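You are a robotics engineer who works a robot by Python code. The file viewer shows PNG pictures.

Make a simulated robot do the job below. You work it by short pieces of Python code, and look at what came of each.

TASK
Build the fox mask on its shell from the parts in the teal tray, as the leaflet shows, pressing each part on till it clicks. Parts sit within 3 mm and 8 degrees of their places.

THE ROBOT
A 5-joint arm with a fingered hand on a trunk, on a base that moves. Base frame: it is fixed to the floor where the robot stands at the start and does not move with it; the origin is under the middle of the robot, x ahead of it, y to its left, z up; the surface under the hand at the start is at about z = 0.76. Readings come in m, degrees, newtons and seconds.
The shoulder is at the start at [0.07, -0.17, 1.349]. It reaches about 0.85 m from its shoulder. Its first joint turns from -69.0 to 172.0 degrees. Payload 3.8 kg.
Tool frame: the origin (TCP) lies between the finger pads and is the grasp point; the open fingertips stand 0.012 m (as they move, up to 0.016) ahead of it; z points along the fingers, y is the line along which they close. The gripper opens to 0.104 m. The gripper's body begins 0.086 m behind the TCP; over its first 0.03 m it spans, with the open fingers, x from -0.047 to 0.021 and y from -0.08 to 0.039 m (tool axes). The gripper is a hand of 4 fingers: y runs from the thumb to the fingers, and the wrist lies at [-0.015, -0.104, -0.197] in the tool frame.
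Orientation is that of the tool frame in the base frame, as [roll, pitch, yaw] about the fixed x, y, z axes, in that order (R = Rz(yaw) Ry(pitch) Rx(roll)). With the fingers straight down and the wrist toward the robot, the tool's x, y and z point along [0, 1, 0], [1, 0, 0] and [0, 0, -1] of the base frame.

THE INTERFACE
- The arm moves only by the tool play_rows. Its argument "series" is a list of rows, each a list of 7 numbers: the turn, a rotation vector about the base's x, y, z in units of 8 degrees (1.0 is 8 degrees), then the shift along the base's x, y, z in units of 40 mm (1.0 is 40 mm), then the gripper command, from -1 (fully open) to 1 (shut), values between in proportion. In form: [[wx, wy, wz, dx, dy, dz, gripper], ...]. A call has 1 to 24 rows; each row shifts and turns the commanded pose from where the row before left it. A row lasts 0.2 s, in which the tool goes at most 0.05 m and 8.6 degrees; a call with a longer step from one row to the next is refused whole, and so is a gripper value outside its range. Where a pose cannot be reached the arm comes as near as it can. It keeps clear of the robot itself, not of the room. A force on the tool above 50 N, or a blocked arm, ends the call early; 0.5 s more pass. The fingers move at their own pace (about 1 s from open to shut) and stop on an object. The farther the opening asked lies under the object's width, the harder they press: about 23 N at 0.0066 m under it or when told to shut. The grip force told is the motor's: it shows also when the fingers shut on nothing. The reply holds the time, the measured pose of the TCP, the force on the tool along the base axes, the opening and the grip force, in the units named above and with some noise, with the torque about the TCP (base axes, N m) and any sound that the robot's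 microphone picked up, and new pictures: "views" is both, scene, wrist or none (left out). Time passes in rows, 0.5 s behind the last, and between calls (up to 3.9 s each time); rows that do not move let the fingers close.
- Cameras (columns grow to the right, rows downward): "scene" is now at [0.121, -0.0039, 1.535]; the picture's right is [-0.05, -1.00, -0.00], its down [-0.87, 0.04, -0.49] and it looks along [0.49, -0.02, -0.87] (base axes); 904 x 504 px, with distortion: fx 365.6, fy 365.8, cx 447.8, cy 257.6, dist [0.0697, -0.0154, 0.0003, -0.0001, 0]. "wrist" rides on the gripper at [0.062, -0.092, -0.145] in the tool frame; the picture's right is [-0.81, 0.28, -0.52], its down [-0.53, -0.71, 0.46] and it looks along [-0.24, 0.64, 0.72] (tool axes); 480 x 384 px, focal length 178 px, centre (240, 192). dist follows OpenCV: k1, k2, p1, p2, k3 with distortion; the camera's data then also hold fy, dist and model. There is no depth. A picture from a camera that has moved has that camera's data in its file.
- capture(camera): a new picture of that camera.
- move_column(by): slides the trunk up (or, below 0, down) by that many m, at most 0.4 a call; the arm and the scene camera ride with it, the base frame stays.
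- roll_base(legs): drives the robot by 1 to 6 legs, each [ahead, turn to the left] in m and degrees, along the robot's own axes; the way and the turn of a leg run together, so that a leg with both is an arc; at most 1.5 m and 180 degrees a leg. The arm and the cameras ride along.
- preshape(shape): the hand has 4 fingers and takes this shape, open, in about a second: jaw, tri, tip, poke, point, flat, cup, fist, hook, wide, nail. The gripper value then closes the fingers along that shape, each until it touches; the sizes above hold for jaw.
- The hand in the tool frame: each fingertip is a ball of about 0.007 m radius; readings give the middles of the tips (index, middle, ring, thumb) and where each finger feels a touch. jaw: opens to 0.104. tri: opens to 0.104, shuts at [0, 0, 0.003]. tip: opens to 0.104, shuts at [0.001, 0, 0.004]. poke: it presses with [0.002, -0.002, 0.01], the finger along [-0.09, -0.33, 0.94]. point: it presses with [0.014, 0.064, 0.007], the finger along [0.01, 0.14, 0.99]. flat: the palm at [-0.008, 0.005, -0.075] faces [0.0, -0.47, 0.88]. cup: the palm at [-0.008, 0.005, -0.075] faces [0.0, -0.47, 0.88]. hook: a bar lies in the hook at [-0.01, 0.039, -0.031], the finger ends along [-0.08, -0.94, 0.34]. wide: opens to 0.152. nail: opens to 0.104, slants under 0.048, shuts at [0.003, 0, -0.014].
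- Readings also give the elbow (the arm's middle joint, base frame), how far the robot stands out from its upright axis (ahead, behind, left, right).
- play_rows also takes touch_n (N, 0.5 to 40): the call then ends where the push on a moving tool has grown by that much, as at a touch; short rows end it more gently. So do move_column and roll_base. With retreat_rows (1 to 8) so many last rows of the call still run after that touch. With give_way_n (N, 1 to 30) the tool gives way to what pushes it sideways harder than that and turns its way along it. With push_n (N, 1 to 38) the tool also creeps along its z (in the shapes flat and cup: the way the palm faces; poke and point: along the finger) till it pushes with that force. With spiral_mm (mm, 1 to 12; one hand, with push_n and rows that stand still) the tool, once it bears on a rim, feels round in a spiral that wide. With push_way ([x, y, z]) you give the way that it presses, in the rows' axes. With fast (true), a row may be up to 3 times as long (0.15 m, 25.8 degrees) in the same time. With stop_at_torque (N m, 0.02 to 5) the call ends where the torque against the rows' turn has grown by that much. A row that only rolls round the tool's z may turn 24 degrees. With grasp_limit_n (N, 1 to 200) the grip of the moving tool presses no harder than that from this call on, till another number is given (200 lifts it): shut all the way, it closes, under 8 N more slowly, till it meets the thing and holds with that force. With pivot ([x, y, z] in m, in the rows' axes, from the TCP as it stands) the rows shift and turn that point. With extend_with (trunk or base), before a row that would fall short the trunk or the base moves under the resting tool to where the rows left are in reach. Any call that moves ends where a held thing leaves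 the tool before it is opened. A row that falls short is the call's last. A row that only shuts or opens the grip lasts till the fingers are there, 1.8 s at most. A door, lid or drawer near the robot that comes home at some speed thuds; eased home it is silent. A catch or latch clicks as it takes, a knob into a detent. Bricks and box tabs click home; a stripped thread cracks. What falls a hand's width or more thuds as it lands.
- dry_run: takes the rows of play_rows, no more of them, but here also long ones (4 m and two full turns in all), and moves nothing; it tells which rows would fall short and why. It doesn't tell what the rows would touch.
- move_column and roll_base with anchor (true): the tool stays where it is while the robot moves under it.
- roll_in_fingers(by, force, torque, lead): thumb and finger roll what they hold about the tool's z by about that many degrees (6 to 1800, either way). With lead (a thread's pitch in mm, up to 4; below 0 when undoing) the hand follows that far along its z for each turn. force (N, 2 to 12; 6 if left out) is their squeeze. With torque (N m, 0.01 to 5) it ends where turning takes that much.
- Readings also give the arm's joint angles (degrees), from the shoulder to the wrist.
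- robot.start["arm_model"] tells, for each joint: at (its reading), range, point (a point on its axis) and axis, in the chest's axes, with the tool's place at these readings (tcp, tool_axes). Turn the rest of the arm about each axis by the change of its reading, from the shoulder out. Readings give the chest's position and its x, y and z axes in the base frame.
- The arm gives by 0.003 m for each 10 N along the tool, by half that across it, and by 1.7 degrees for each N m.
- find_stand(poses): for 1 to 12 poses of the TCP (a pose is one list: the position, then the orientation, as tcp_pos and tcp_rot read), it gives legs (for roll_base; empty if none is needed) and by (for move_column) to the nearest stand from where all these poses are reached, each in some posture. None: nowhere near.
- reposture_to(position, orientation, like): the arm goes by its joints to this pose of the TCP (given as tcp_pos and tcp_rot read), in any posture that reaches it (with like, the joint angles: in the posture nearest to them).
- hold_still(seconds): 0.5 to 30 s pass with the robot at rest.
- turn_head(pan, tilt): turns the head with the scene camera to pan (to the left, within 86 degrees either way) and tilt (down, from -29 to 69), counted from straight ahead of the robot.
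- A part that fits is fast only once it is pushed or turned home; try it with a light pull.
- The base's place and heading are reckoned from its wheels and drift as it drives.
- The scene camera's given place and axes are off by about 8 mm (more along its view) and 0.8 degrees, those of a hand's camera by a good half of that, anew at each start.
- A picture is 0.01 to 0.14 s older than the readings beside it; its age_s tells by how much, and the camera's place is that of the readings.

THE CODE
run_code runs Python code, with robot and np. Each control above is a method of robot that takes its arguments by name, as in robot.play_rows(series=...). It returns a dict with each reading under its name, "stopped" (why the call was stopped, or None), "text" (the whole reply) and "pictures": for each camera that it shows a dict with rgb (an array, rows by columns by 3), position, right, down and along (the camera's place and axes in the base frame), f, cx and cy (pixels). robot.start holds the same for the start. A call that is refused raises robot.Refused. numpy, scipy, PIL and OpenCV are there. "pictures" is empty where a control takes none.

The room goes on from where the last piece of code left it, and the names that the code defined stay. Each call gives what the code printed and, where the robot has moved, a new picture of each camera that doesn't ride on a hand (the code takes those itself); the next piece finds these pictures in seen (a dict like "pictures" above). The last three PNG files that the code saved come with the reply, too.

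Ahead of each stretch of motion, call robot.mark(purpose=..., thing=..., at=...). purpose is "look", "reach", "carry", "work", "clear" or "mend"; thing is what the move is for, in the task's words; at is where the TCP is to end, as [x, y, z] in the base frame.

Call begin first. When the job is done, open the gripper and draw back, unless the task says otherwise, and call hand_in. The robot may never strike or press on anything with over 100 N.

Request:
begin()

```text
The code runs in /workdir/runs/start0.
time_s: 0.0
tcp_pos: [0.4054, -0.2811, 1.0106]
tcp_rot: [-180.0, 0.0, 90.0]
ft_force: [-0.6, -0.2, 0.1]
torque: [-0.01, -0.02, -0.01]
finger_gap: 0.1037
gripper_force: 0.0
shape: jaw
fingertips: [[0.0057, 0.0578, 0.0034], [-0.011, 0.059, 0.0039], [-0.0277, 0.0596, 0.0], [0.0008, -0.0587, 0.0021]]
joint angles: [-53.0, 128.2, 0.0, 134.8, 0.0, -44.8, 128.2]
elbow: [0.2557, -0.4368, 1.4512]
trunk travel left (down, up): [-0.802, 0.138]
robot x, y, heading: [0.0001, -0.0026, 0.2]
stands out: [0.481, 0.272, 0.309, 0.517]
chest position: [-0.0002, -0.0, 1.3499]
chest axes: [[1.0, 0.0, 0.0], [0.0, 1.0, 0.0002], [0.0, -0.0002, 1.0]]
head pan, tilt: [-2.8, 60.7]
at 0 s; pictures: scene
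```

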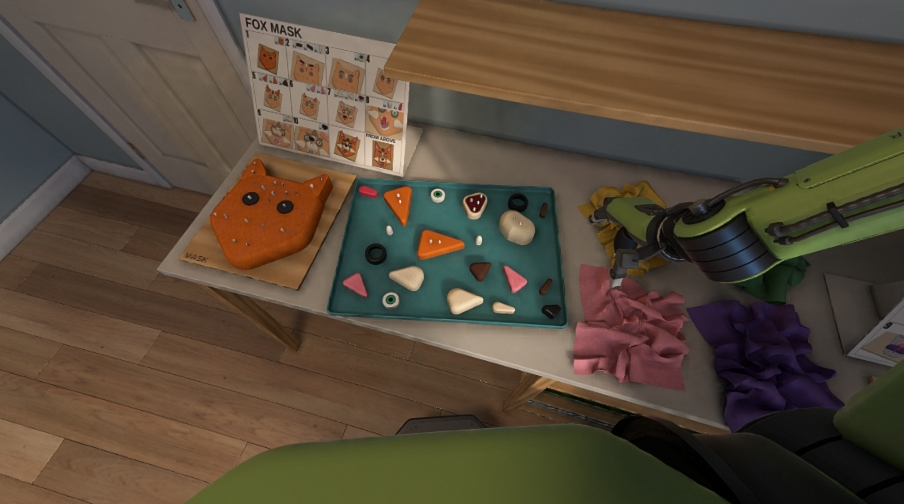

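```python
from PIL import Image
import cv2
print(robot.start.keys())
print(robot.start['arm_model'])
p=robot.start['pictures']['scene']
print({k:v for k,v in p.items() if k!='rgb'})
def crop(rgb,box,s,name):
    im=Image.fromarray(rgb).crop(box)
    im=im.resize((int(im.width*s),int(im.height*s)),Image.LANCZOS); im.save(name)
crop(p['rgb'],(230,0,430,190),6,'leaf.png')
crop(p['rgb'],(170,140,370,300),6,'shell.png')
crop(p['rgb'],(320,170,580,335),5,'tray.png')
```

```text
dict_keys(['stopped', 'text', 'time_s', 'tcp_pos', 'tcp_rot', 'ft_force', 'torque', 'finger_gap', 'gripper_force', 'shape', 'fingertips', 'joint angles', 'elbow', 'trunk travel left (down, up)', 'robot x, y, heading', 'stands out', 'chest position', 'chest axes', 'head pan, tilt', 'pictures', 'arm_model'])
{'at': [-52.99, 128.18, 0.0, 134.79, 0.0, -44.78, 128.19], 'range': [[-66.0, 170.0], [-23.0, 147.0], [0.0, 0.0], [2.0, 144.0], [0.0, 0.0], [-115.0, 115.0], [-172.0, 172.0]], 'point': [[0.0699, -0.1001, 0.0001], [0.0699, -0.1693, 0.0001], [0.1202, -0.2493, 0.038], [0.2554, -0.4361, 0.1028], [0.2856, -0.4024, 0.0188], [0.3009, -0.2957, -0.141], [0.334, -0.2958, -0.1849]], 'axis': [[0.0, -1.0, 0.0002], [-0.6019, 0.0002, 0.7985], [0.0, 0.0, 0.0], [0.6277, 0.6183, 0.473], [0.0, 0.0, 0.0], [0.6277, 0.6183, 0.473], [0.6019, -0.0001, -0.7986]], 'slides': [False, False, False, False, False, False, False], 'tcp': [0.4053, -0.2808, -0.3382], 'tool_axes': [[0.0, 1.0, -0.0002], [1.0, 0.0, 0.0001], [0.0001, -0.0002, -1.0]]}
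{'position': array([ 0.121 , -0.0039,  1.535 ]), 'right': array([-4.880e-02, -9.988e-01, -2.000e-04]), 'down': array([-0.8707,  0.0427, -0.4899]), 'along': array([ 0.4893, -0.0237, -0.8718]), 'f': 365.6, 'cx': 447.8, 'cy': 257.6, 'fy': 365.8, 'dist': array([ 0.0697, -0.0154,  0.0003, -0.0001,  0.    ]), 'model': 'radial', 'age_s': 0.029}
at 0 s; pictures: leaf.png, shell.png, tray.png
```

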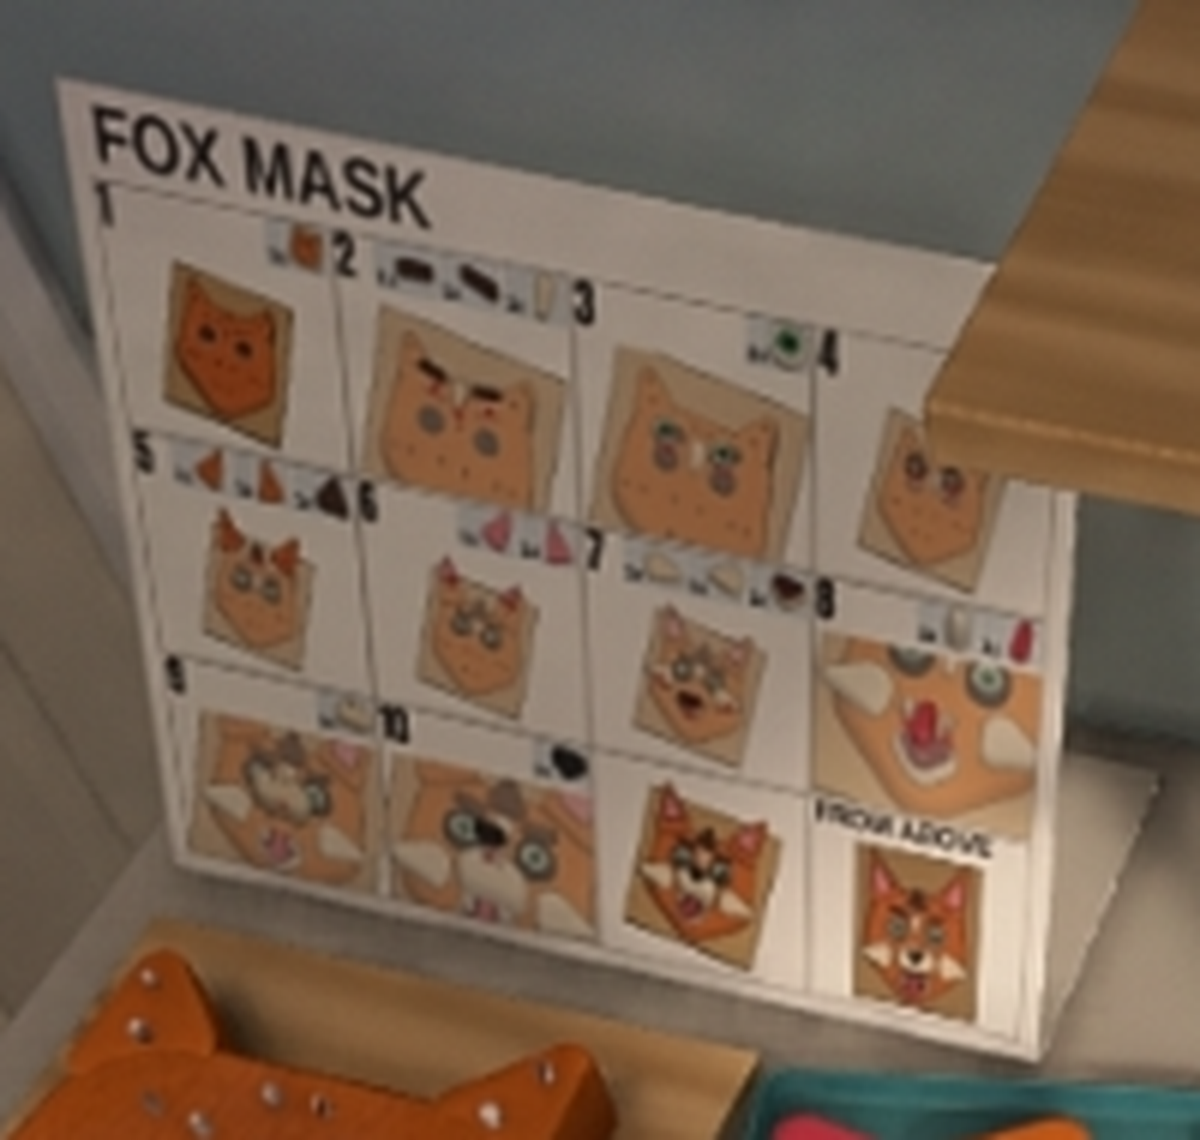

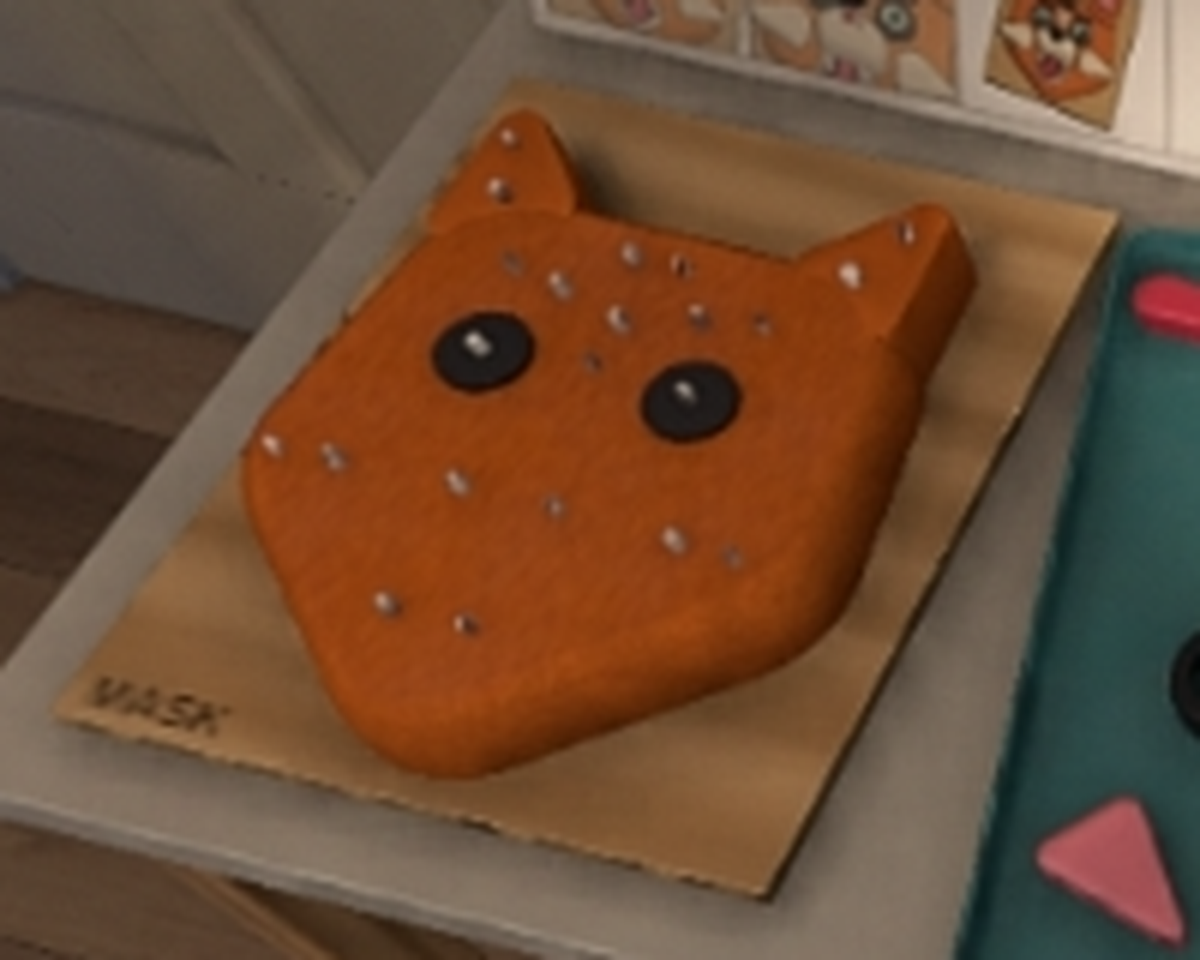

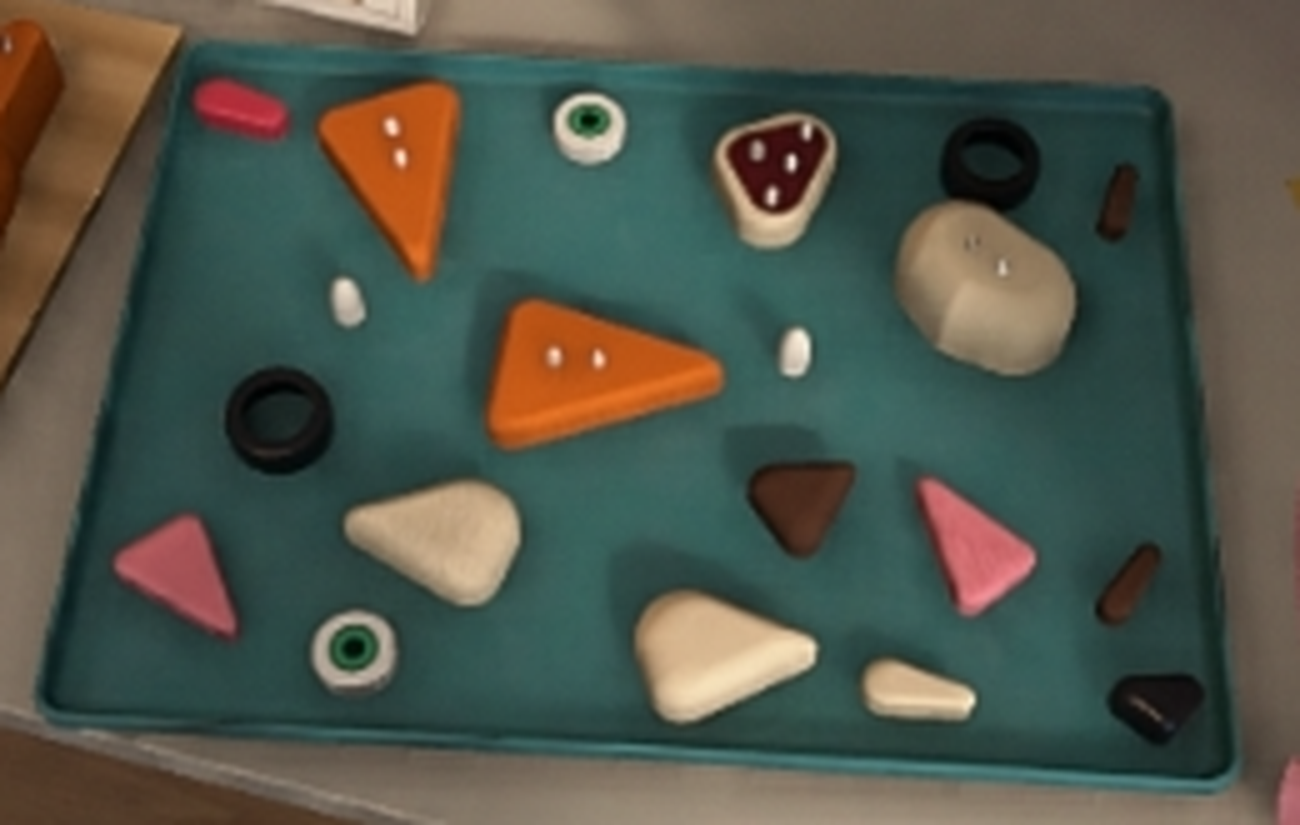

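```python
from scipy.spatial.transform import Rotation as Rot
def cam_R(p):
    R=np.array([p['right'],p['down'],p['along']],float)
    u,s,vt=np.linalg.svd(R); return u@vt
def proj(p,P):
    P=np.asarray(P,float); sh=P.shape[:-1]
    X=(P.reshape(-1,3)-np.array(p['position']))@cam_R(p).T
    x=X[:,0]/X[:,2]; y=X[:,1]/X[:,2]
    d=p.get('dist',None)
    if d is not None:
        k1,k2,p1,p2,k3=d; r2=x*x+y*y; r2=np.minimum(r2,3.5); rad=1+k1*r2+k2*r2*r2+k3*r2**3
        x,y=x*rad+2*p1*x*y+p2*(r2+2*x*x), y*rad+p1*(r2+2*y*y)+2*p2*x*y
    return np.stack([p['f']*x+p['cx'],p.get('fy',p['f'])*y+p['cy']],-1).reshape(sh+(2,))
def ray(p,uv):
    uv=np.asarray(uv,float).reshape(-1,2)
    K=np.array([[p['f'],0,p['cx']],[0,p.get('fy',p['f']),p['cy']],[0,0,1]])
    d=p.get('dist',None); d=np.zeros(5) if d is None else np.array(d,float)
    n=cv2.undistortPointsIter(uv.reshape(-1,1,2),K,d,None,None,(cv2.TERM_CRITERIA_COUNT,30,1e-9)).reshape(-1,2)
    v=np.c_[n,np.ones(len(n))]@cam_R(p)
    return v/np.linalg.norm(v,axis=1,keepdims=True)
def onz(p,uv,z):
    v=ray(p,uv); o=np.array(p['position']); t=(z-o[2])/v[:,2]
    return o+v*t[:,None]
def ortho(p,xr,yr,z,res=0.0005,rgb=None):
    xs=np.arange(xr[1],xr[0],-res); ys=np.arange(yr[1],yr[0],-res)
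    X,Y=np.meshgrid(xs,ys,indexing='ij')
    uv=proj(p,np.stack([X,Y,np.full_like(X,z)],-1)).astype(np.float32)
    return cv2.remap(p['rgb'] if rgb is None else rgb,uv[...,0],uv[...,1],cv2.INTER_CUBIC)
def grid(im,xr,yr,res,step=0.05):
    im=np.ascontiguousarray(im).copy()
    for x in np.arange(np.ceil(xr[0]/step)*step,xr[1],step):
        r=int(round((xr[1]-x)/res)); cv2.line(im,(0,r),(12,r),(255,255,0),1); cv2.putText(im,'%.2f'%x,(14,r+4),0,0.4,(255,255,0),1)
    for y in np.arange(np.ceil(yr[0]/step)*step,yr[1],step):
        c=int(round((yr[1]-y)/res)); cv2.line(im,(c,0),(c,12),(255,255,0),1); cv2.putText(im,'%.2f'%y,(c-14,24),0,0.4,(255,255,0),1)
    return im
def avgcap(cam,n=8):
    ps=[robot.capture(camera=cam)['pictures'][cam] for i in range(n)]
    q=dict(ps[-1]); q['rgbf']=np.mean([a['rgb'].astype(float) for a in ps],0); q['rgb']=np.clip(q['rgbf']+.5,0,255).astype(np.uint8)
    for k in ['position','right','down','along']: q[k]=np.mean([np.array(a[k]) for a in ps],0)
    return q
S0=avgcap('scene',8)
xr=(0.2,0.9);yr=(-0.45,0.75)
Image.fromarray(grid(ortho(S0,xr,yr,0.76,0.001),xr,yr,0.001)).save('top.png')
W0=avgcap('wrist',2)
print({k:v for k,v in W0.items() if not k.startswith('rgb')})
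Image.fromarray(W0['rgb']).resize((960,768),Image.LANCZOS).save('w.png')
crop(S0['rgb'],(230,0,430,190),6,'leaf.png')
```

```text
{'position': array([ 0.3141, -0.2193,  1.1548]), 'right': array([ 0.2766, -0.8102,  0.5167]), 'down': array([-0.7122, -0.5338, -0.4558]), 'along': array([ 0.6452, -0.2419, -0.7247]), 'f': 178.1, 'cx': 240.0, 'cy': 192.0, 'age_s': 0.054}
at 0 s; pictures: top.png, w.png, leaf.png
```

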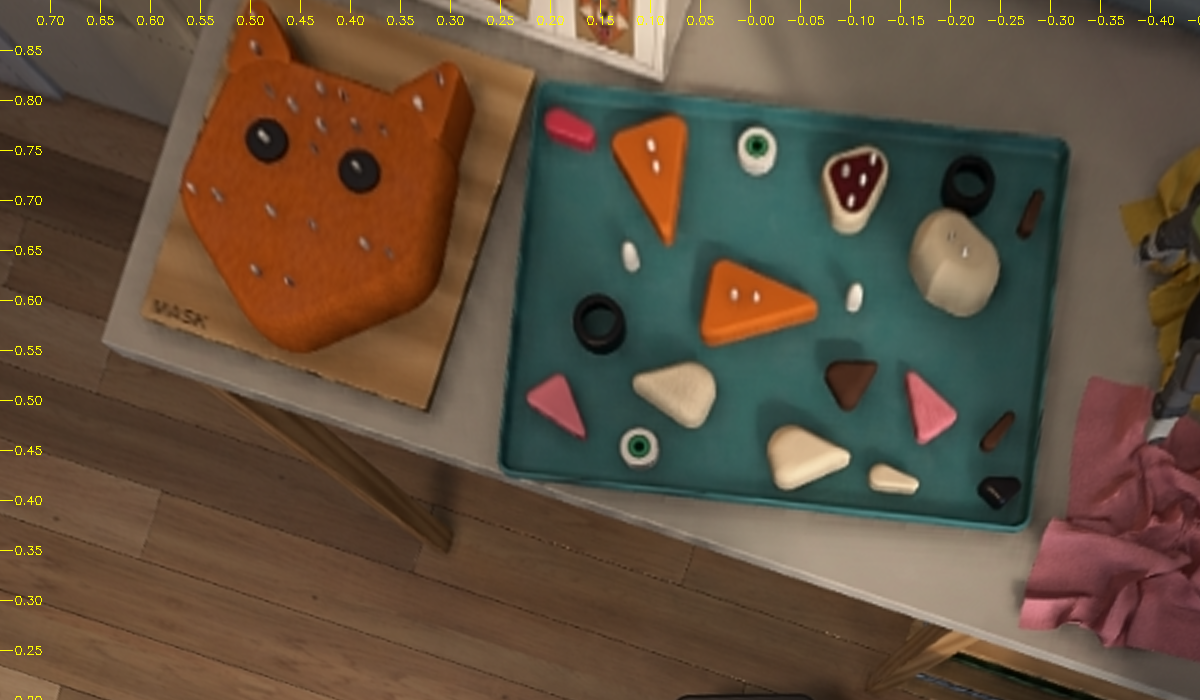

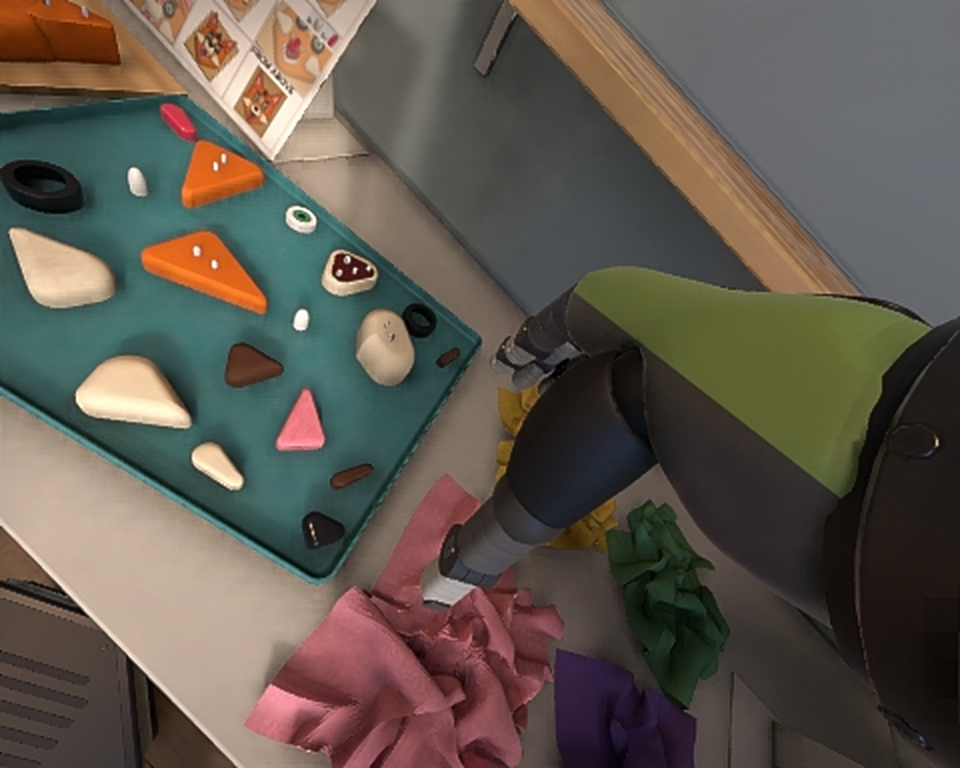

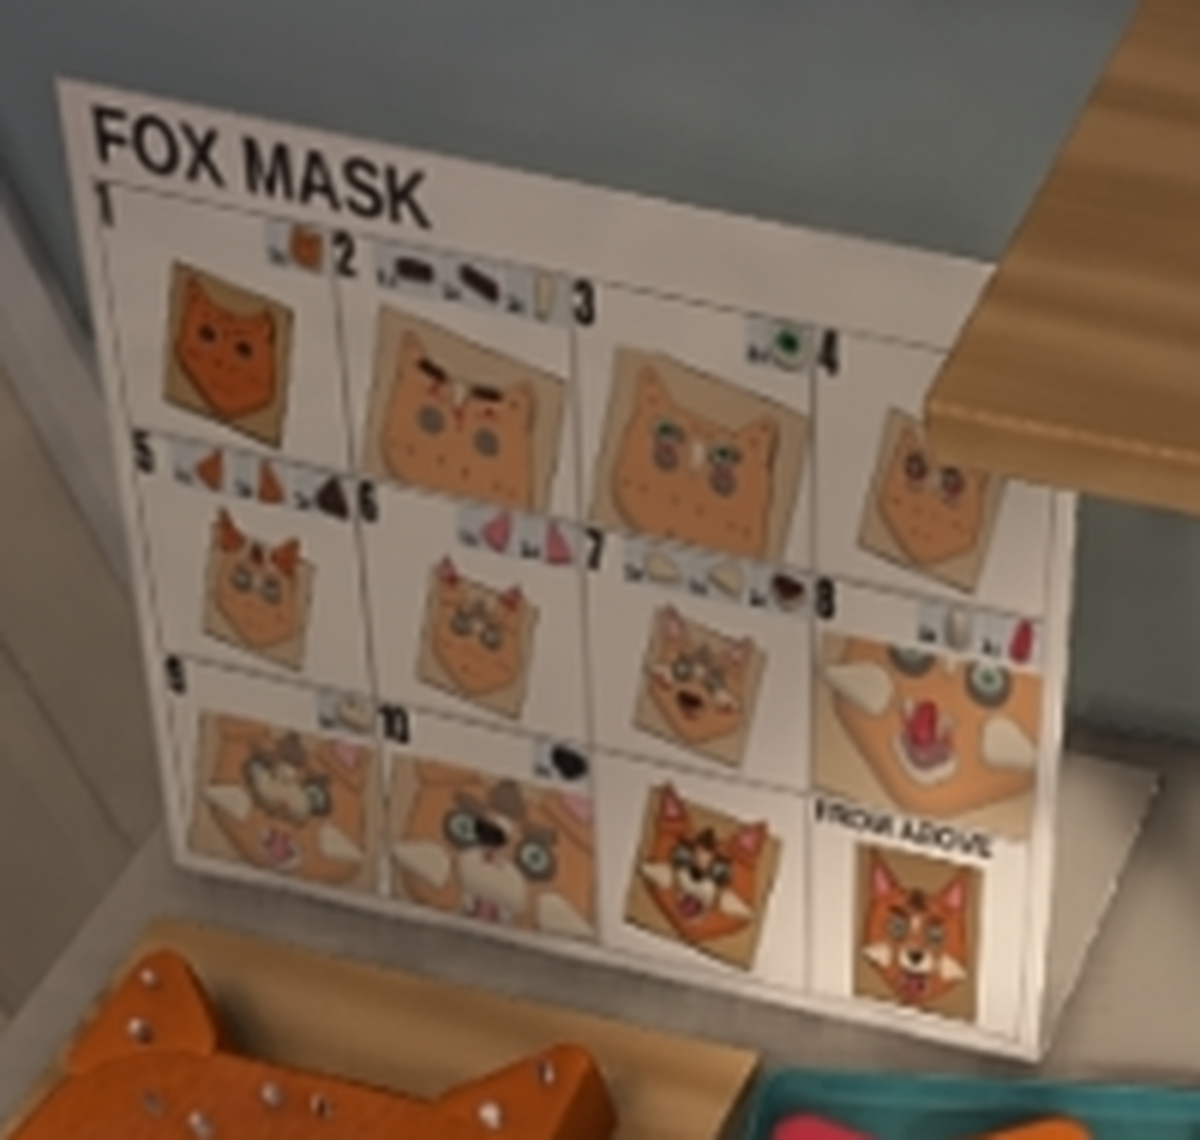

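```python
AM=robot.start['arm_model']
JI=[0,1,3,5,6]
Q0=np.radians(np.array(AM['at'])[JI]); PT=np.array(AM['point'])[JI]; AX=np.array(AM['axis'])[JI]; AX/=np.linalg.norm(AX,axis=1,keepdims=True)
RNG=np.radians(np.array(AM['range'])[JI])
T0p=np.array(AM['tcp']); T0R=np.array(AM['tool_axes']).T
def rod(a,t):
    K=np.array([[0,-a[2],a[1]],[a[2],0,-a[0]],[-a[1],a[0],0]]); return np.eye(3)+np.sin(t)*K+(1-np.cos(t))*K@K
def fk(q,full=False):
    R=np.eye(3); t=np.zeros(3); pts=[];axs=[]
    for i in range(5):
        pts.append(R@PT[i]+t); axs.append(R@AX[i])
        Ri=rod(AX[i],q[i]-Q0[i]); ti=PT[i]-Ri@PT[i]
        t=R@ti+t; R=R@Ri
    if full: return R@T0p+t,R@T0R,np.array(pts),np.array(axs)
    return R@T0p+t,R@T0R
print(fk(Q0,True))
print(fk(np.zeros(5),True))
Wt=T0R.T@(PT[3]-T0p); A7t=T0R.T@AX[4]; print(Wt,A7t)
print(np.linalg.norm(PT[2]-PT[1]),np.linalg.norm(PT[3]-PT[2]))
def Rdown(yaw): return Rot.from_euler('xyz',[180,0,yaw],degrees=True).as_matrix()
def rows_to(p0,R0,p1,R1,g,n=1):
    rv=Rot.from_matrix(R1@R0.T).as_rotvec(degrees=True)/8/n; d=(np.array(p1)-p0)/0.04/n
    return [list(map(float,np.r_[rv,d,g])) for i in range(n)]
p0=np.array(robot.start['tcp_pos'])
for tgt,yaw in [([0.5,-0.1,0.8],90),([0.5,-0.1,0.8],130),([0.5,-0.1,0.8],170),([0.5,-0.1,0.8],50),([0.5,0.1,0.8],90),([0.5,0.1,0.8],150)]:
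    r=robot.dry_run(series=rows_to(p0,Rdown(90),tgt,Rdown(yaw),-1,4)); print(tgt,yaw,r['text'])
print(r.keys())
```

```text
(array([ 0.4053, -0.2808, -0.3382]), array([[ 0.e+00,  1.e+00,  1.e-04],
       [ 1.e+00,  0.e+00, -2.e-04],
       [-2.e-04,  1.e-04, -1.e+00]]), array([[ 6.990e-02, -1.001e-01,  1.000e-04],
       [ 6.990e-02, -1.693e-01,  1.000e-04],
       [ 2.554e-01, -4.361e-01,  1.028e-01],
       [ 3.009e-01, -2.957e-01, -1.410e-01],
       [ 3.340e-01, -2.958e-01, -1.849e-01]]), array([[ 0.00000000e+00, -9.99999980e-01,  1.99999996e-04],
       [-6.01934341e-01,  2.00011411e-04,  7.98545558e-01],
       [ 6.27690214e-01,  6.18290361e-01,  4.72992626e-01],
       [ 6.27690214e-01,  6.18290361e-01,  4.72992626e-01],
       [ 6.01886283e-01, -9.99977211e-05, -7.98581801e-01]]))
(array([ 0.03452389, -0.15457375, -0.84315443]), array([[-5.42038852e-05,  7.98591539e-01, -6.01873388e-01],
       [ 9.99999957e-01, -1.68120773e-04, -3.13101971e-04],
       [-3.51215963e-04, -6.01873354e-01, -7.98591496e-01]]), array([[ 6.99000000e-02, -1.00100000e-01,  1.00000000e-04],
       [ 6.99110517e-02, -1.69299999e-01,  1.05508951e-04],
       [ 9.96040743e-02, -1.69448802e-01, -3.39391298e-01],
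       [ 6.99522643e-02, -1.69578772e-01, -6.22837243e-01],
       [ 6.98670459e-02, -1.69544422e-01, -6.77817435e-01]]), array([[ 0.00000000e+00, -9.99999980e-01,  1.99999996e-04],
       [-9.99999999e-01,  4.03073220e-05,  2.51132904e-05],
       [-4.18303897e-05, -9.99999960e-01,  2.78505872e-04],
       [-4.18303897e-05, -9.99999960e-01,  2.78505872e-04],
       [-8.38360750e-05, -2.91501865e-04, -9.99999954e-01]]))
[-0.01493944 -0.10438028 -0.19720746] [5.97186390e-05 6.01806425e-01 7.98642009e-01]
0.34079286964371774 0.28499271920524566
[0.5, -0.1, 0.8] 90 would fall short: row 1, 2, 3, 4 (row 1: the arm can't take that pose from this posture; short by 0.072 m and 0.0 degrees; no clear posture reaches the last pose from here; with extend_with the robot looks for a place from which the rows are in reach)
fingertips at the last pose, as now bent (base frame): [[0.558, -0.094, 0.797], [0.559, -0.111, 0.796], [0.559, -0.128, 0.8], [0.441, -0.1, 0.798]]
[0.5, -0.1, 0.8] 130 would fall short: row 1, 2, 3, 4 (row 1: the arm can't take that pose from this posture; short by 0.073 m and 10.0 degrees; no clear posture reaches the last pose from here; with extend_with the robot looks for a place from which the rows are in reach)
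fingertips at the last pose, as now bent (base frame): [[0.541, -0.058, 0.797], [0.552, -0.07, 0.796], [0.563, -0.083, 0.8], [0.455, -0.138, 0.798]]
[0.5, -0.1, 0.8] 170 would fall short: row 1, 2, 3, 4 (row 1: the arm can't take that pose from this posture; short by 0.073 m and 19.0 degrees; no clear posture reaches the last pose from here; with extend_with the robot looks for a place from which the rows are in reach)
fingertips at the last pose, as now bent (base frame): [[0.504, -0.042, 0.797], [0.521, -0.044, 0.796], [0.538, -0.047, 0.8], [0.49, -0.158, 0.798]]
[0.5, -0.1, 0.8] 50 would fall short: row 1, 2, 3, 4 (row 1: the arm can't take that pose from this posture; short by 0.072 m and 10.0 degrees; no clear posture reaches the last pose from here; with extend_with the robot looks for a place from which the rows are in reach)
fingertips at the last pose, as now bent (base frame): [[0.548, -0.132, 0.797], [0.538, -0.146, 0.796], [0.527, -0.159, 0.8], [0.455, -0.062, 0.798]]
[0.5, 0.1, 0.8] 90 would fall short: row 1, 2, 3, 4 (row 1: the arm can't take that pose from this posture; short by 0.11 m and 0.0 degrees; no clear posture reaches the last pose from here; with extend_with the robot looks for a place from which the rows are in reach)
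fingertips at the last pose, as now bent (base frame): [[0.558, 0.106, 0.797], [0.559, 0.089, 0.796], [0.559, 0.072, 0.8], [0.441, 0.1, 0.798]]
[0.5, 0.1, 0.8] 150 would fall short: row 1, 2, 3, 4 (row 1: the arm can't take that pose from this posture; short by 0.11 m and 15.0 degrees; no clear posture reaches the last pose from here; with extend_with the robot looks for a place from which the rows are in reach)
fingertips at the last pose, as now bent (base frame): [[0.524, 0.153, 0.797], [0.539, 0.146, 0.796], [0.554, 0.137, 0.8], [0.471, 0.049, 0.798]]
dict_keys(['stopped', 'text', 'would fall short', 'fingertips at the last pose, as now bent (base frame)', 'pictures'])
at 0 s; pictures: scene
```

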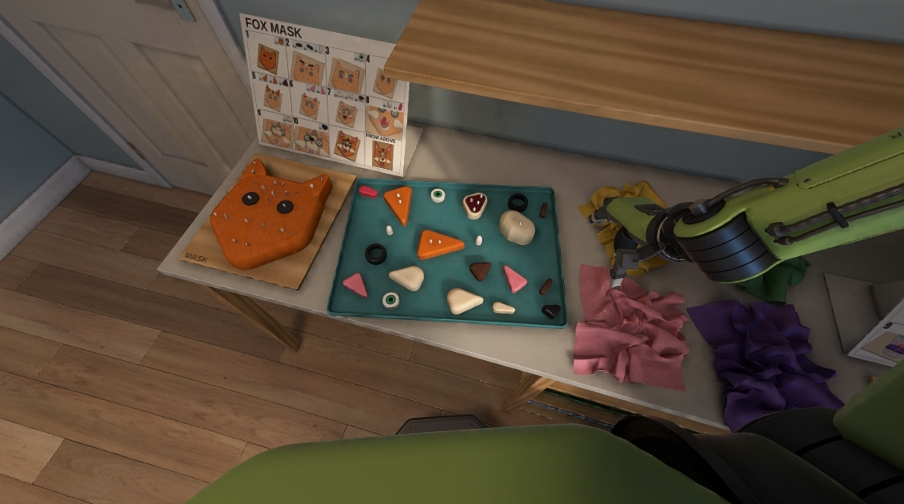

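```python
import matplotlib; matplotlib.use('Agg')
import matplotlib.pyplot as plt
SH=np.array([0.0699,-0.1693,0.0])
_,_,pz,az=fk(np.zeros(5),True)
def ik3(W):
    # wrist point in chest frame -> list of (q1,q2,q4), vectorised ; returns arrays for both branches
    d=W-SH; L2=(d*d).sum(-1)
    e=np.array([0.0297,-0.3395]); f=np.array([-0.02965,-0.28345]) # (x,z) at zero
    le=np.linalg.norm(e); lf=np.linalg.norm(f)
    c=(L2-le*le-lf*lf)/(2*le*lf)
    a0=np.arctan2(f[0],-f[1])-np.arctan2(e[0],-e[1])
    q4=np.arccos(np.where(abs(c)<=1,c,np.nan))-a0
    fx=f[0]*np.cos(q4)-f[1]*np.sin(q4); fz=f[0]*np.sin(q4)+f[1]*np.cos(q4)
    vx=e[0]+fx; vz=e[1]+fz
    # q2 about -x: (vx,0,vz)->(vx, vz*sin q2, vz*cos q2)
    s=d[...,1]/vz; s=np.where(abs(s)<=1,s,np.nan)
    out=[]
    for q2 in (np.arcsin(s),np.pi-np.arcsin(s)):
        z2=vz*np.cos(q2)
        q1=np.arctan2(d[...,2],d[...,0])-np.arctan2(z2,vx)
        q1=(q1+np.radians(120))%(2*np.pi)-np.radians(120)
        out.append((q1,q2,q4))
    return out
def Ry_(t): 
    c,s=np.cos(t),np.sin(t); o=np.zeros_like(c); l=np.ones_like(c)
    return np.stack([np.stack([c,o,s],-1),np.stack([o,l,o],-1),np.stack([-s,o,c],-1)],-2)
def Rx_(t): 
    c,s=np.cos(t),np.sin(t); o=np.zeros_like(c); l=np.ones_like(c)
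    return np.stack([np.stack([l,o,o],-1),np.stack([o,c,-s],-1),np.stack([o,s,c],-1)],-2)
RZ0=fk(np.zeros(5))[1]
def ik5(P,R):
    # chest frame; returns for each branch q(...,5) and residual angle (rad) of wrist roll axis out of the arm plane
    W=P+R@Wt; res=[]
    for q1,q2,q4 in ik3(W):
        Rf=Ry_(-q1)@Rx_(-q2)@Ry_(-q4)
        M=np.swapaxes(Rf,-1,-2)@R@RZ0.T  # = Ry(-q6) Rz(-q7)
        a=M[...,:,2]
        err=np.arcsin(np.clip(a[...,1],-1,1))
        q6=-np.arctan2(a[...,0],a[...,2])
        N=np.swapaxes(Ry_(-q6),-1,-2)@M
        q7=-np.arctan2(N[...,1,0]-N[...,0,1],N[...,0,0]+N[...,1,1])
        res.append((np.stack([q1,q2,q4,q6,q7],-1),err))
    return res
for q,e in ik5(T0p,T0R): print(np.degrees(q),np.degrees(e))
def inlim(q,m=0):
    return np.all((q>=RNG[:,0]+np.radians(m))&(q<=RNG[:,1]-np.radians(m)),-1)
fig,ax=plt.subplots(4,5,figsize=(18,13))
yaws=np.arange(-90,271,3.); dzs=np.arange(-0.7,0.15,0.005)
Rs=np.array([Rdown(y) for y in yaws])
for i,x in enumerate([0.75,0.62,0.5,0.38]):
  for j,y in enumerate([0.25,0.05,-0.17,-0.35,-0.55]):
    P=np.zeros((len(dzs),len(yaws),3)); P[...,0]=x;P[...,1]=y;P[...,2]=dzs[:,None]
    R=np.broadcast_to(Rs,(len(dzs),)+Rs.shape)
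    for b,(q,e) in enumerate(ik5(P,R)):
        e=np.where(inlim(q),np.degrees(e),np.nan)
        if np.isfinite(e).any():
            ax[i,j].contourf(yaws,dzs,e,levels=[-10,-5,5,10],colors=['#ddf','#aaf','#ddf'] if b==0 else ['#fdd','#faa','#fdd'])
            ax[i,j].contour(yaws,dzs,e,levels=[0],colors='br'[b])
    ax[i,j].set_title(f'x={x} y={y}'); ax[i,j].grid(); ax[i,j].set_xlim(-90,270); ax[i,j].set_ylim(-.7,.15)
plt.tight_layout(); plt.savefig('map.png',dpi=80)
```

```text
Traceback (most recent call last):
  File "code4", line 2, in <module>
    import matplotlib; matplotlib.use('Agg')
    ^^^^^^^^^^^^^^^^^
ModuleNotFoundError: No module named 'matplotlib'
at 0 s; pictures: none, as the robot has not moved
```

```python
SH=np.array([0.0699,-0.1693,0.0])
def ik3(W):
    d=W-SH; L2=(d*d).sum(-1)
    e=np.array([0.0297,-0.3395]); f=np.array([-0.02965,-0.28345]) # (x,z) at zero
    le=np.linalg.norm(e); lf=np.linalg.norm(f)
    c=(L2-le*le-lf*lf)/(2*le*lf)
    a0=np.arctan2(f[0],-f[1])-np.arctan2(e[0],-e[1])
    q4=np.arccos(np.where(abs(c)<=1,c,np.nan))-a0
    fx=f[0]*np.cos(q4)-f[1]*np.sin(q4); fz=f[0]*np.sin(q4)+f[1]*np.cos(q4)
    vx=e[0]+fx; vz=e[1]+fz
    s=d[...,1]/vz; s=np.where(abs(s)<=1,s,np.nan)
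    out=[]
    for q2 in (np.arcsin(s),np.pi-np.arcsin(s)):
        z2=vz*np.cos(q2)
        q1=np.arctan2(d[...,2],d[...,0])-np.arctan2(z2,vx)
        q1=(q1+np.radians(120))%(2*np.pi)-np.radians(120)
        out.append((q1,q2,q4))
    return out
def Ry_(t): 
    c,s=np.cos(t),np.sin(t); o=np.zeros_like(c); l=np.ones_like(c)
    return np.stack([np.stack([c,o,s],-1),np.stack([o,l,o],-1),np.stack([-s,o,c],-1)],-2)
def Rx_(t): 
    c,s=np.cos(t),np.sin(t); o=np.zeros_like(c); l=np.ones_like(c)
    return np.stack([np.stack([l,o,o],-1),np.stack([o,c,-s],-1),np.stack([o,s,c],-1)],-2)
RZ0=fk(np.zeros(5))[1]
def ik5(P,R):
    W=P+R@Wt; res=[]
    for q1,q2,q4 in ik3(W):
        Rf=Ry_(-q1)@Rx_(-q2)@Ry_(-q4)
        M=np.swapaxes(Rf,-1,-2)@R@RZ0.T  # = Ry(-q6) Rz(-q7)
        a=M[...,:,2]
        err=np.arcsin(np.clip(a[...,1],-1,1))
        q6=-np.arctan2(a[...,0],a[...,2])
        N=np.swapaxes(Ry_(-q6),-1,-2)@M
        q7=-np.arctan2(N[...,1,0]-N[...,0,1],N[...,0,0]+N[...,1,1])
        res.append((np.stack([q1,q2,q4,q6,q7],-1),err))
    return res
for q,e in ik5(T0p,T0R): print(np.degrees(q),np.degrees(e))
def inlim(q,m=0):
    return np.all((q>=RNG[:,0]+np.radians(m))&(q<=RNG[:,1]-np.radians(m)),-1)
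def feasmap(xs,ys,name,Rf=Rdown):
  yaws=np.arange(-60,240,1.); dzs=np.arange(0.1,-0.8,-0.004)
  Rs=np.array([Rf(y) for y in yaws]); rowsI=[]
  for x in xs:
    row=[]
    for y in ys:
        P=np.zeros((len(dzs),len(yaws),3)); P[...,0]=x;P[...,1]=y;P[...,2]=dzs[:,None]
        R=np.broadcast_to(Rs,(len(dzs),)+Rs.shape)
        im=np.full((len(dzs),len(yaws),3),255,np.uint8)
        for yy in range(-60,240,30): im[:,yy+60]=200
        for k in range(0,len(dzs),25): im[k]=200
        for b,(q,e) in enumerate(ik5(P,R)):
            e=np.abs(np.where(inlim(q),np.degrees(e),np.nan))
            im[e<10]=[(215,215,255),(255,215,215)][b]; im[e<5]=[(160,160,255),(255,160,160)][b]; im[e<0.7]=[(0,0,200),(200,0,0)][b]
        for yy in range(0,240,90): cv2.putText(im,str(yy),(yy+52,222),0,0.35,(0,0,0),1)
        for k in range(25,len(dzs),50): cv2.putText(im,'%.1f'%dzs[k],(2,k+3),0,0.35,(0,0,0),1)
        cv2.putText(im,f'x={x} y={y}',(90,12),0,0.45,(0,0,0),1); im[:,0]=0; im[0]=0
        row.append(im)
    rowsI.append(np.hstack(row))
  Image.fromarray(np.vstack(rowsI)).save(name)
np.seterr(all='ignore')
feasmap([0.72,0.62,0.52,0.42,0.32],[0.2,0.0,-0.17,-0.35,-0.55],'map.png')
```

```text
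[ -9.8500876   51.8176099  134.80143437 -74.87544991  42.85769717] -32.52069313162202
[-52.94882397 128.1823901  134.80143437 -44.76730303 128.17860947] -0.02565137720389262
at 0 s; pictures: map.png
```

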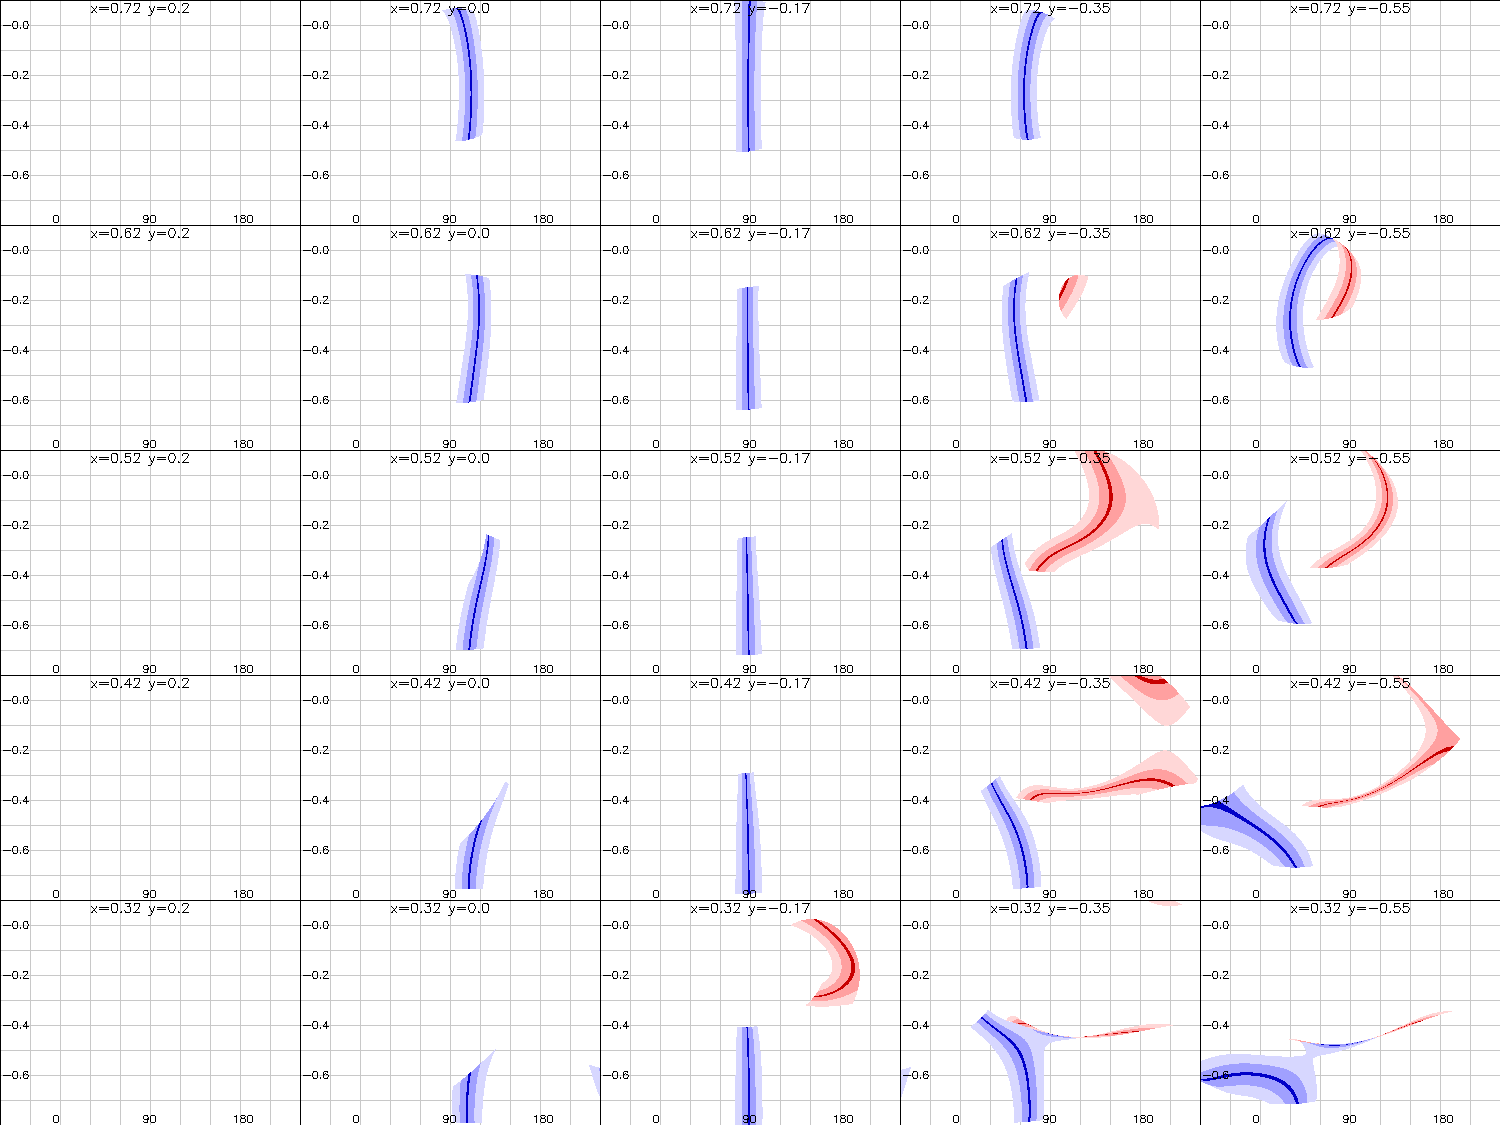

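```python
def feasmap(xs,ys,name,Rf=Rdown):
  yaws=np.arange(-150,240,1.5); dzs=np.arange(-0.1,-0.8,-0.004)
  Rs=np.array([Rf(y) for y in yaws]); rowsI=[]
  for x in xs:
    row=[]
    for y in ys:
        P=np.zeros((len(dzs),len(yaws),3)); P[...,0]=x;P[...,1]=y;P[...,2]=dzs[:,None]
        R=np.broadcast_to(Rs,(len(dzs),)+Rs.shape)
        im=np.full((len(dzs),len(yaws),3),255,np.uint8)
        for yy in range(-150,240,30): im[:,int((yy+150)/1.5)]=215 if yy%90 else 150
        for k in range(0,len(dzs),25): im[k]=200
        for b,(q,e) in enumerate(ik5(P,R)):
            es=np.where(inlim(q),np.degrees(e),np.nan); e=np.abs(es)
            im[e<6]=[(190,190,255),(255,190,190)][b]
            z=np.zeros(e.shape,bool); z[1:]|=(es[1:]*es[:-1]<0); z[:,1:]|=(es[:,1:]*es[:,:-1]<0)
            im[z]=[(0,0,200),(200,0,0)][b]
        for yy in range(-90,240,90): cv2.putText(im,str(yy),(int((yy+150)/1.5)-8,172),0,0.35,(0,0,0),1)
        for k in range(25,len(dzs),50): cv2.putText(im,'%.1f'%dzs[k],(2,k+3),0,0.35,(0,0,0),1)
        cv2.putText(im,f'x={x} y={y}',(60,12),0,0.45,(0,0,0),1); im[:,0]=0; im[0]=0
        row.append(im)
    rowsI.append(np.hstack(row))
  Image.fromarray(np.vstack(rowsI)).save(name)
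feasmap([0.45,0.37,0.29,0.21,0.13,0.05,-0.05],[-0.32,-0.4,-0.48,-0.56,-0.64,-0.72],'map.png')
for d in ([0,0,-0.25],[0,0,0.25],[0.25,0,0],[0,0.25,0],[0,-0.25,0]):
    r=robot.dry_run(series=[[0,0,0]+d+[-1]]*20); print(d,r['would fall short'])
r=robot.dry_run(series=[[0,0,0.5,0,0,0,-1]]*24); print(r['would fall short'])
r=robot.dry_run(series=[[0,0,-0.5,0,0,0,-1]]*24); print(r['would fall short'])
```

```text
[0, 0, -0.25] row 1, 2, 3, 4, 5, 6, 7, 8, 9, 10, 11, 12, 13, 14, 15, 16, 17, 18, 19, 20 (row 1: the arm can't take that pose from this posture; short by 0.008 m and 0.0 degrees; the last pose is in reach with the trunk moved by -0.2 m; with extend_with the robot looks for a place from which the rows are in reach)
[0, 0, 0.25] row 1, 2, 3, 4, 5, 6, 7, 8, 9, 10, 11, 12, 13, 14, 15, 16, 17, 18, 19, 20 (row 1: the arm can't take that pose from this posture; short by 0.009 m and 0.0 degrees; no clear posture reaches the last pose from here; with extend_with the robot looks for a place from which the rows are in reach)
[0.25, 0, 0] row 3, 7, 12, 13, 14, 15, 16, 17, 18, 19, 20 (row 3: the arm can't take that pose from this posture; short by 0.01 m and 0.0 degrees; no clear posture reaches the last pose from here; it does with the base 0.2 m ahead and 0.0 to the left; it does with the tool turned by [-15.0, 0.0, 0.0] degrees about the base axes; with extend_with the robot looks for a place from which the rows are in reach)
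[0, 0.25, 0] row 1, 2, 3, 5, 7, 9, 10, 11, 12, 13, 14, 15, 16, 17, 18, 19, 20 (row 1: the arm can't take that pose from this posture; short by 0.006 m and 0.0 degrees; no clear posture reaches the last pose from here; with extend_with the robot looks for a place from which the rows are in reach)
[0, -0.25, 0] row 1, 2, 3, 4, 5, 6, 7, 8, 9, 10, 11, 12, 13, 14, 15, 16, 17, 18, 19, 20 (row 1: the arm can't take that pose from this posture; short by 0.007 m and 0.0 degrees; no clear posture reaches the last pose from here; it does with the base -0.1 m ahead and 0.0 to the left; with extend_with the robot looks for a place from which the rows are in reach)
row 16, 18, 20, 22, 24 (row 16: the arm can't take that pose from this posture; short by 0.001 m and 4.0 degrees; the last pose is in reach with the trunk moved by -0.05 m; with extend_with the robot looks for a place from which the rows are in reach)
row 2, 12, 13, 14, 15, 16, 17, 18, 19, 20, 21, 22, 23, 24 (row 2: the arm can't take that pose from this posture; short by 0.002 m and 4.0 degrees; no clear posture reaches the last pose from here; with extend_with the robot looks for a place from which the rows are in reach)
at 0 s; pictures: scene, map.png
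```

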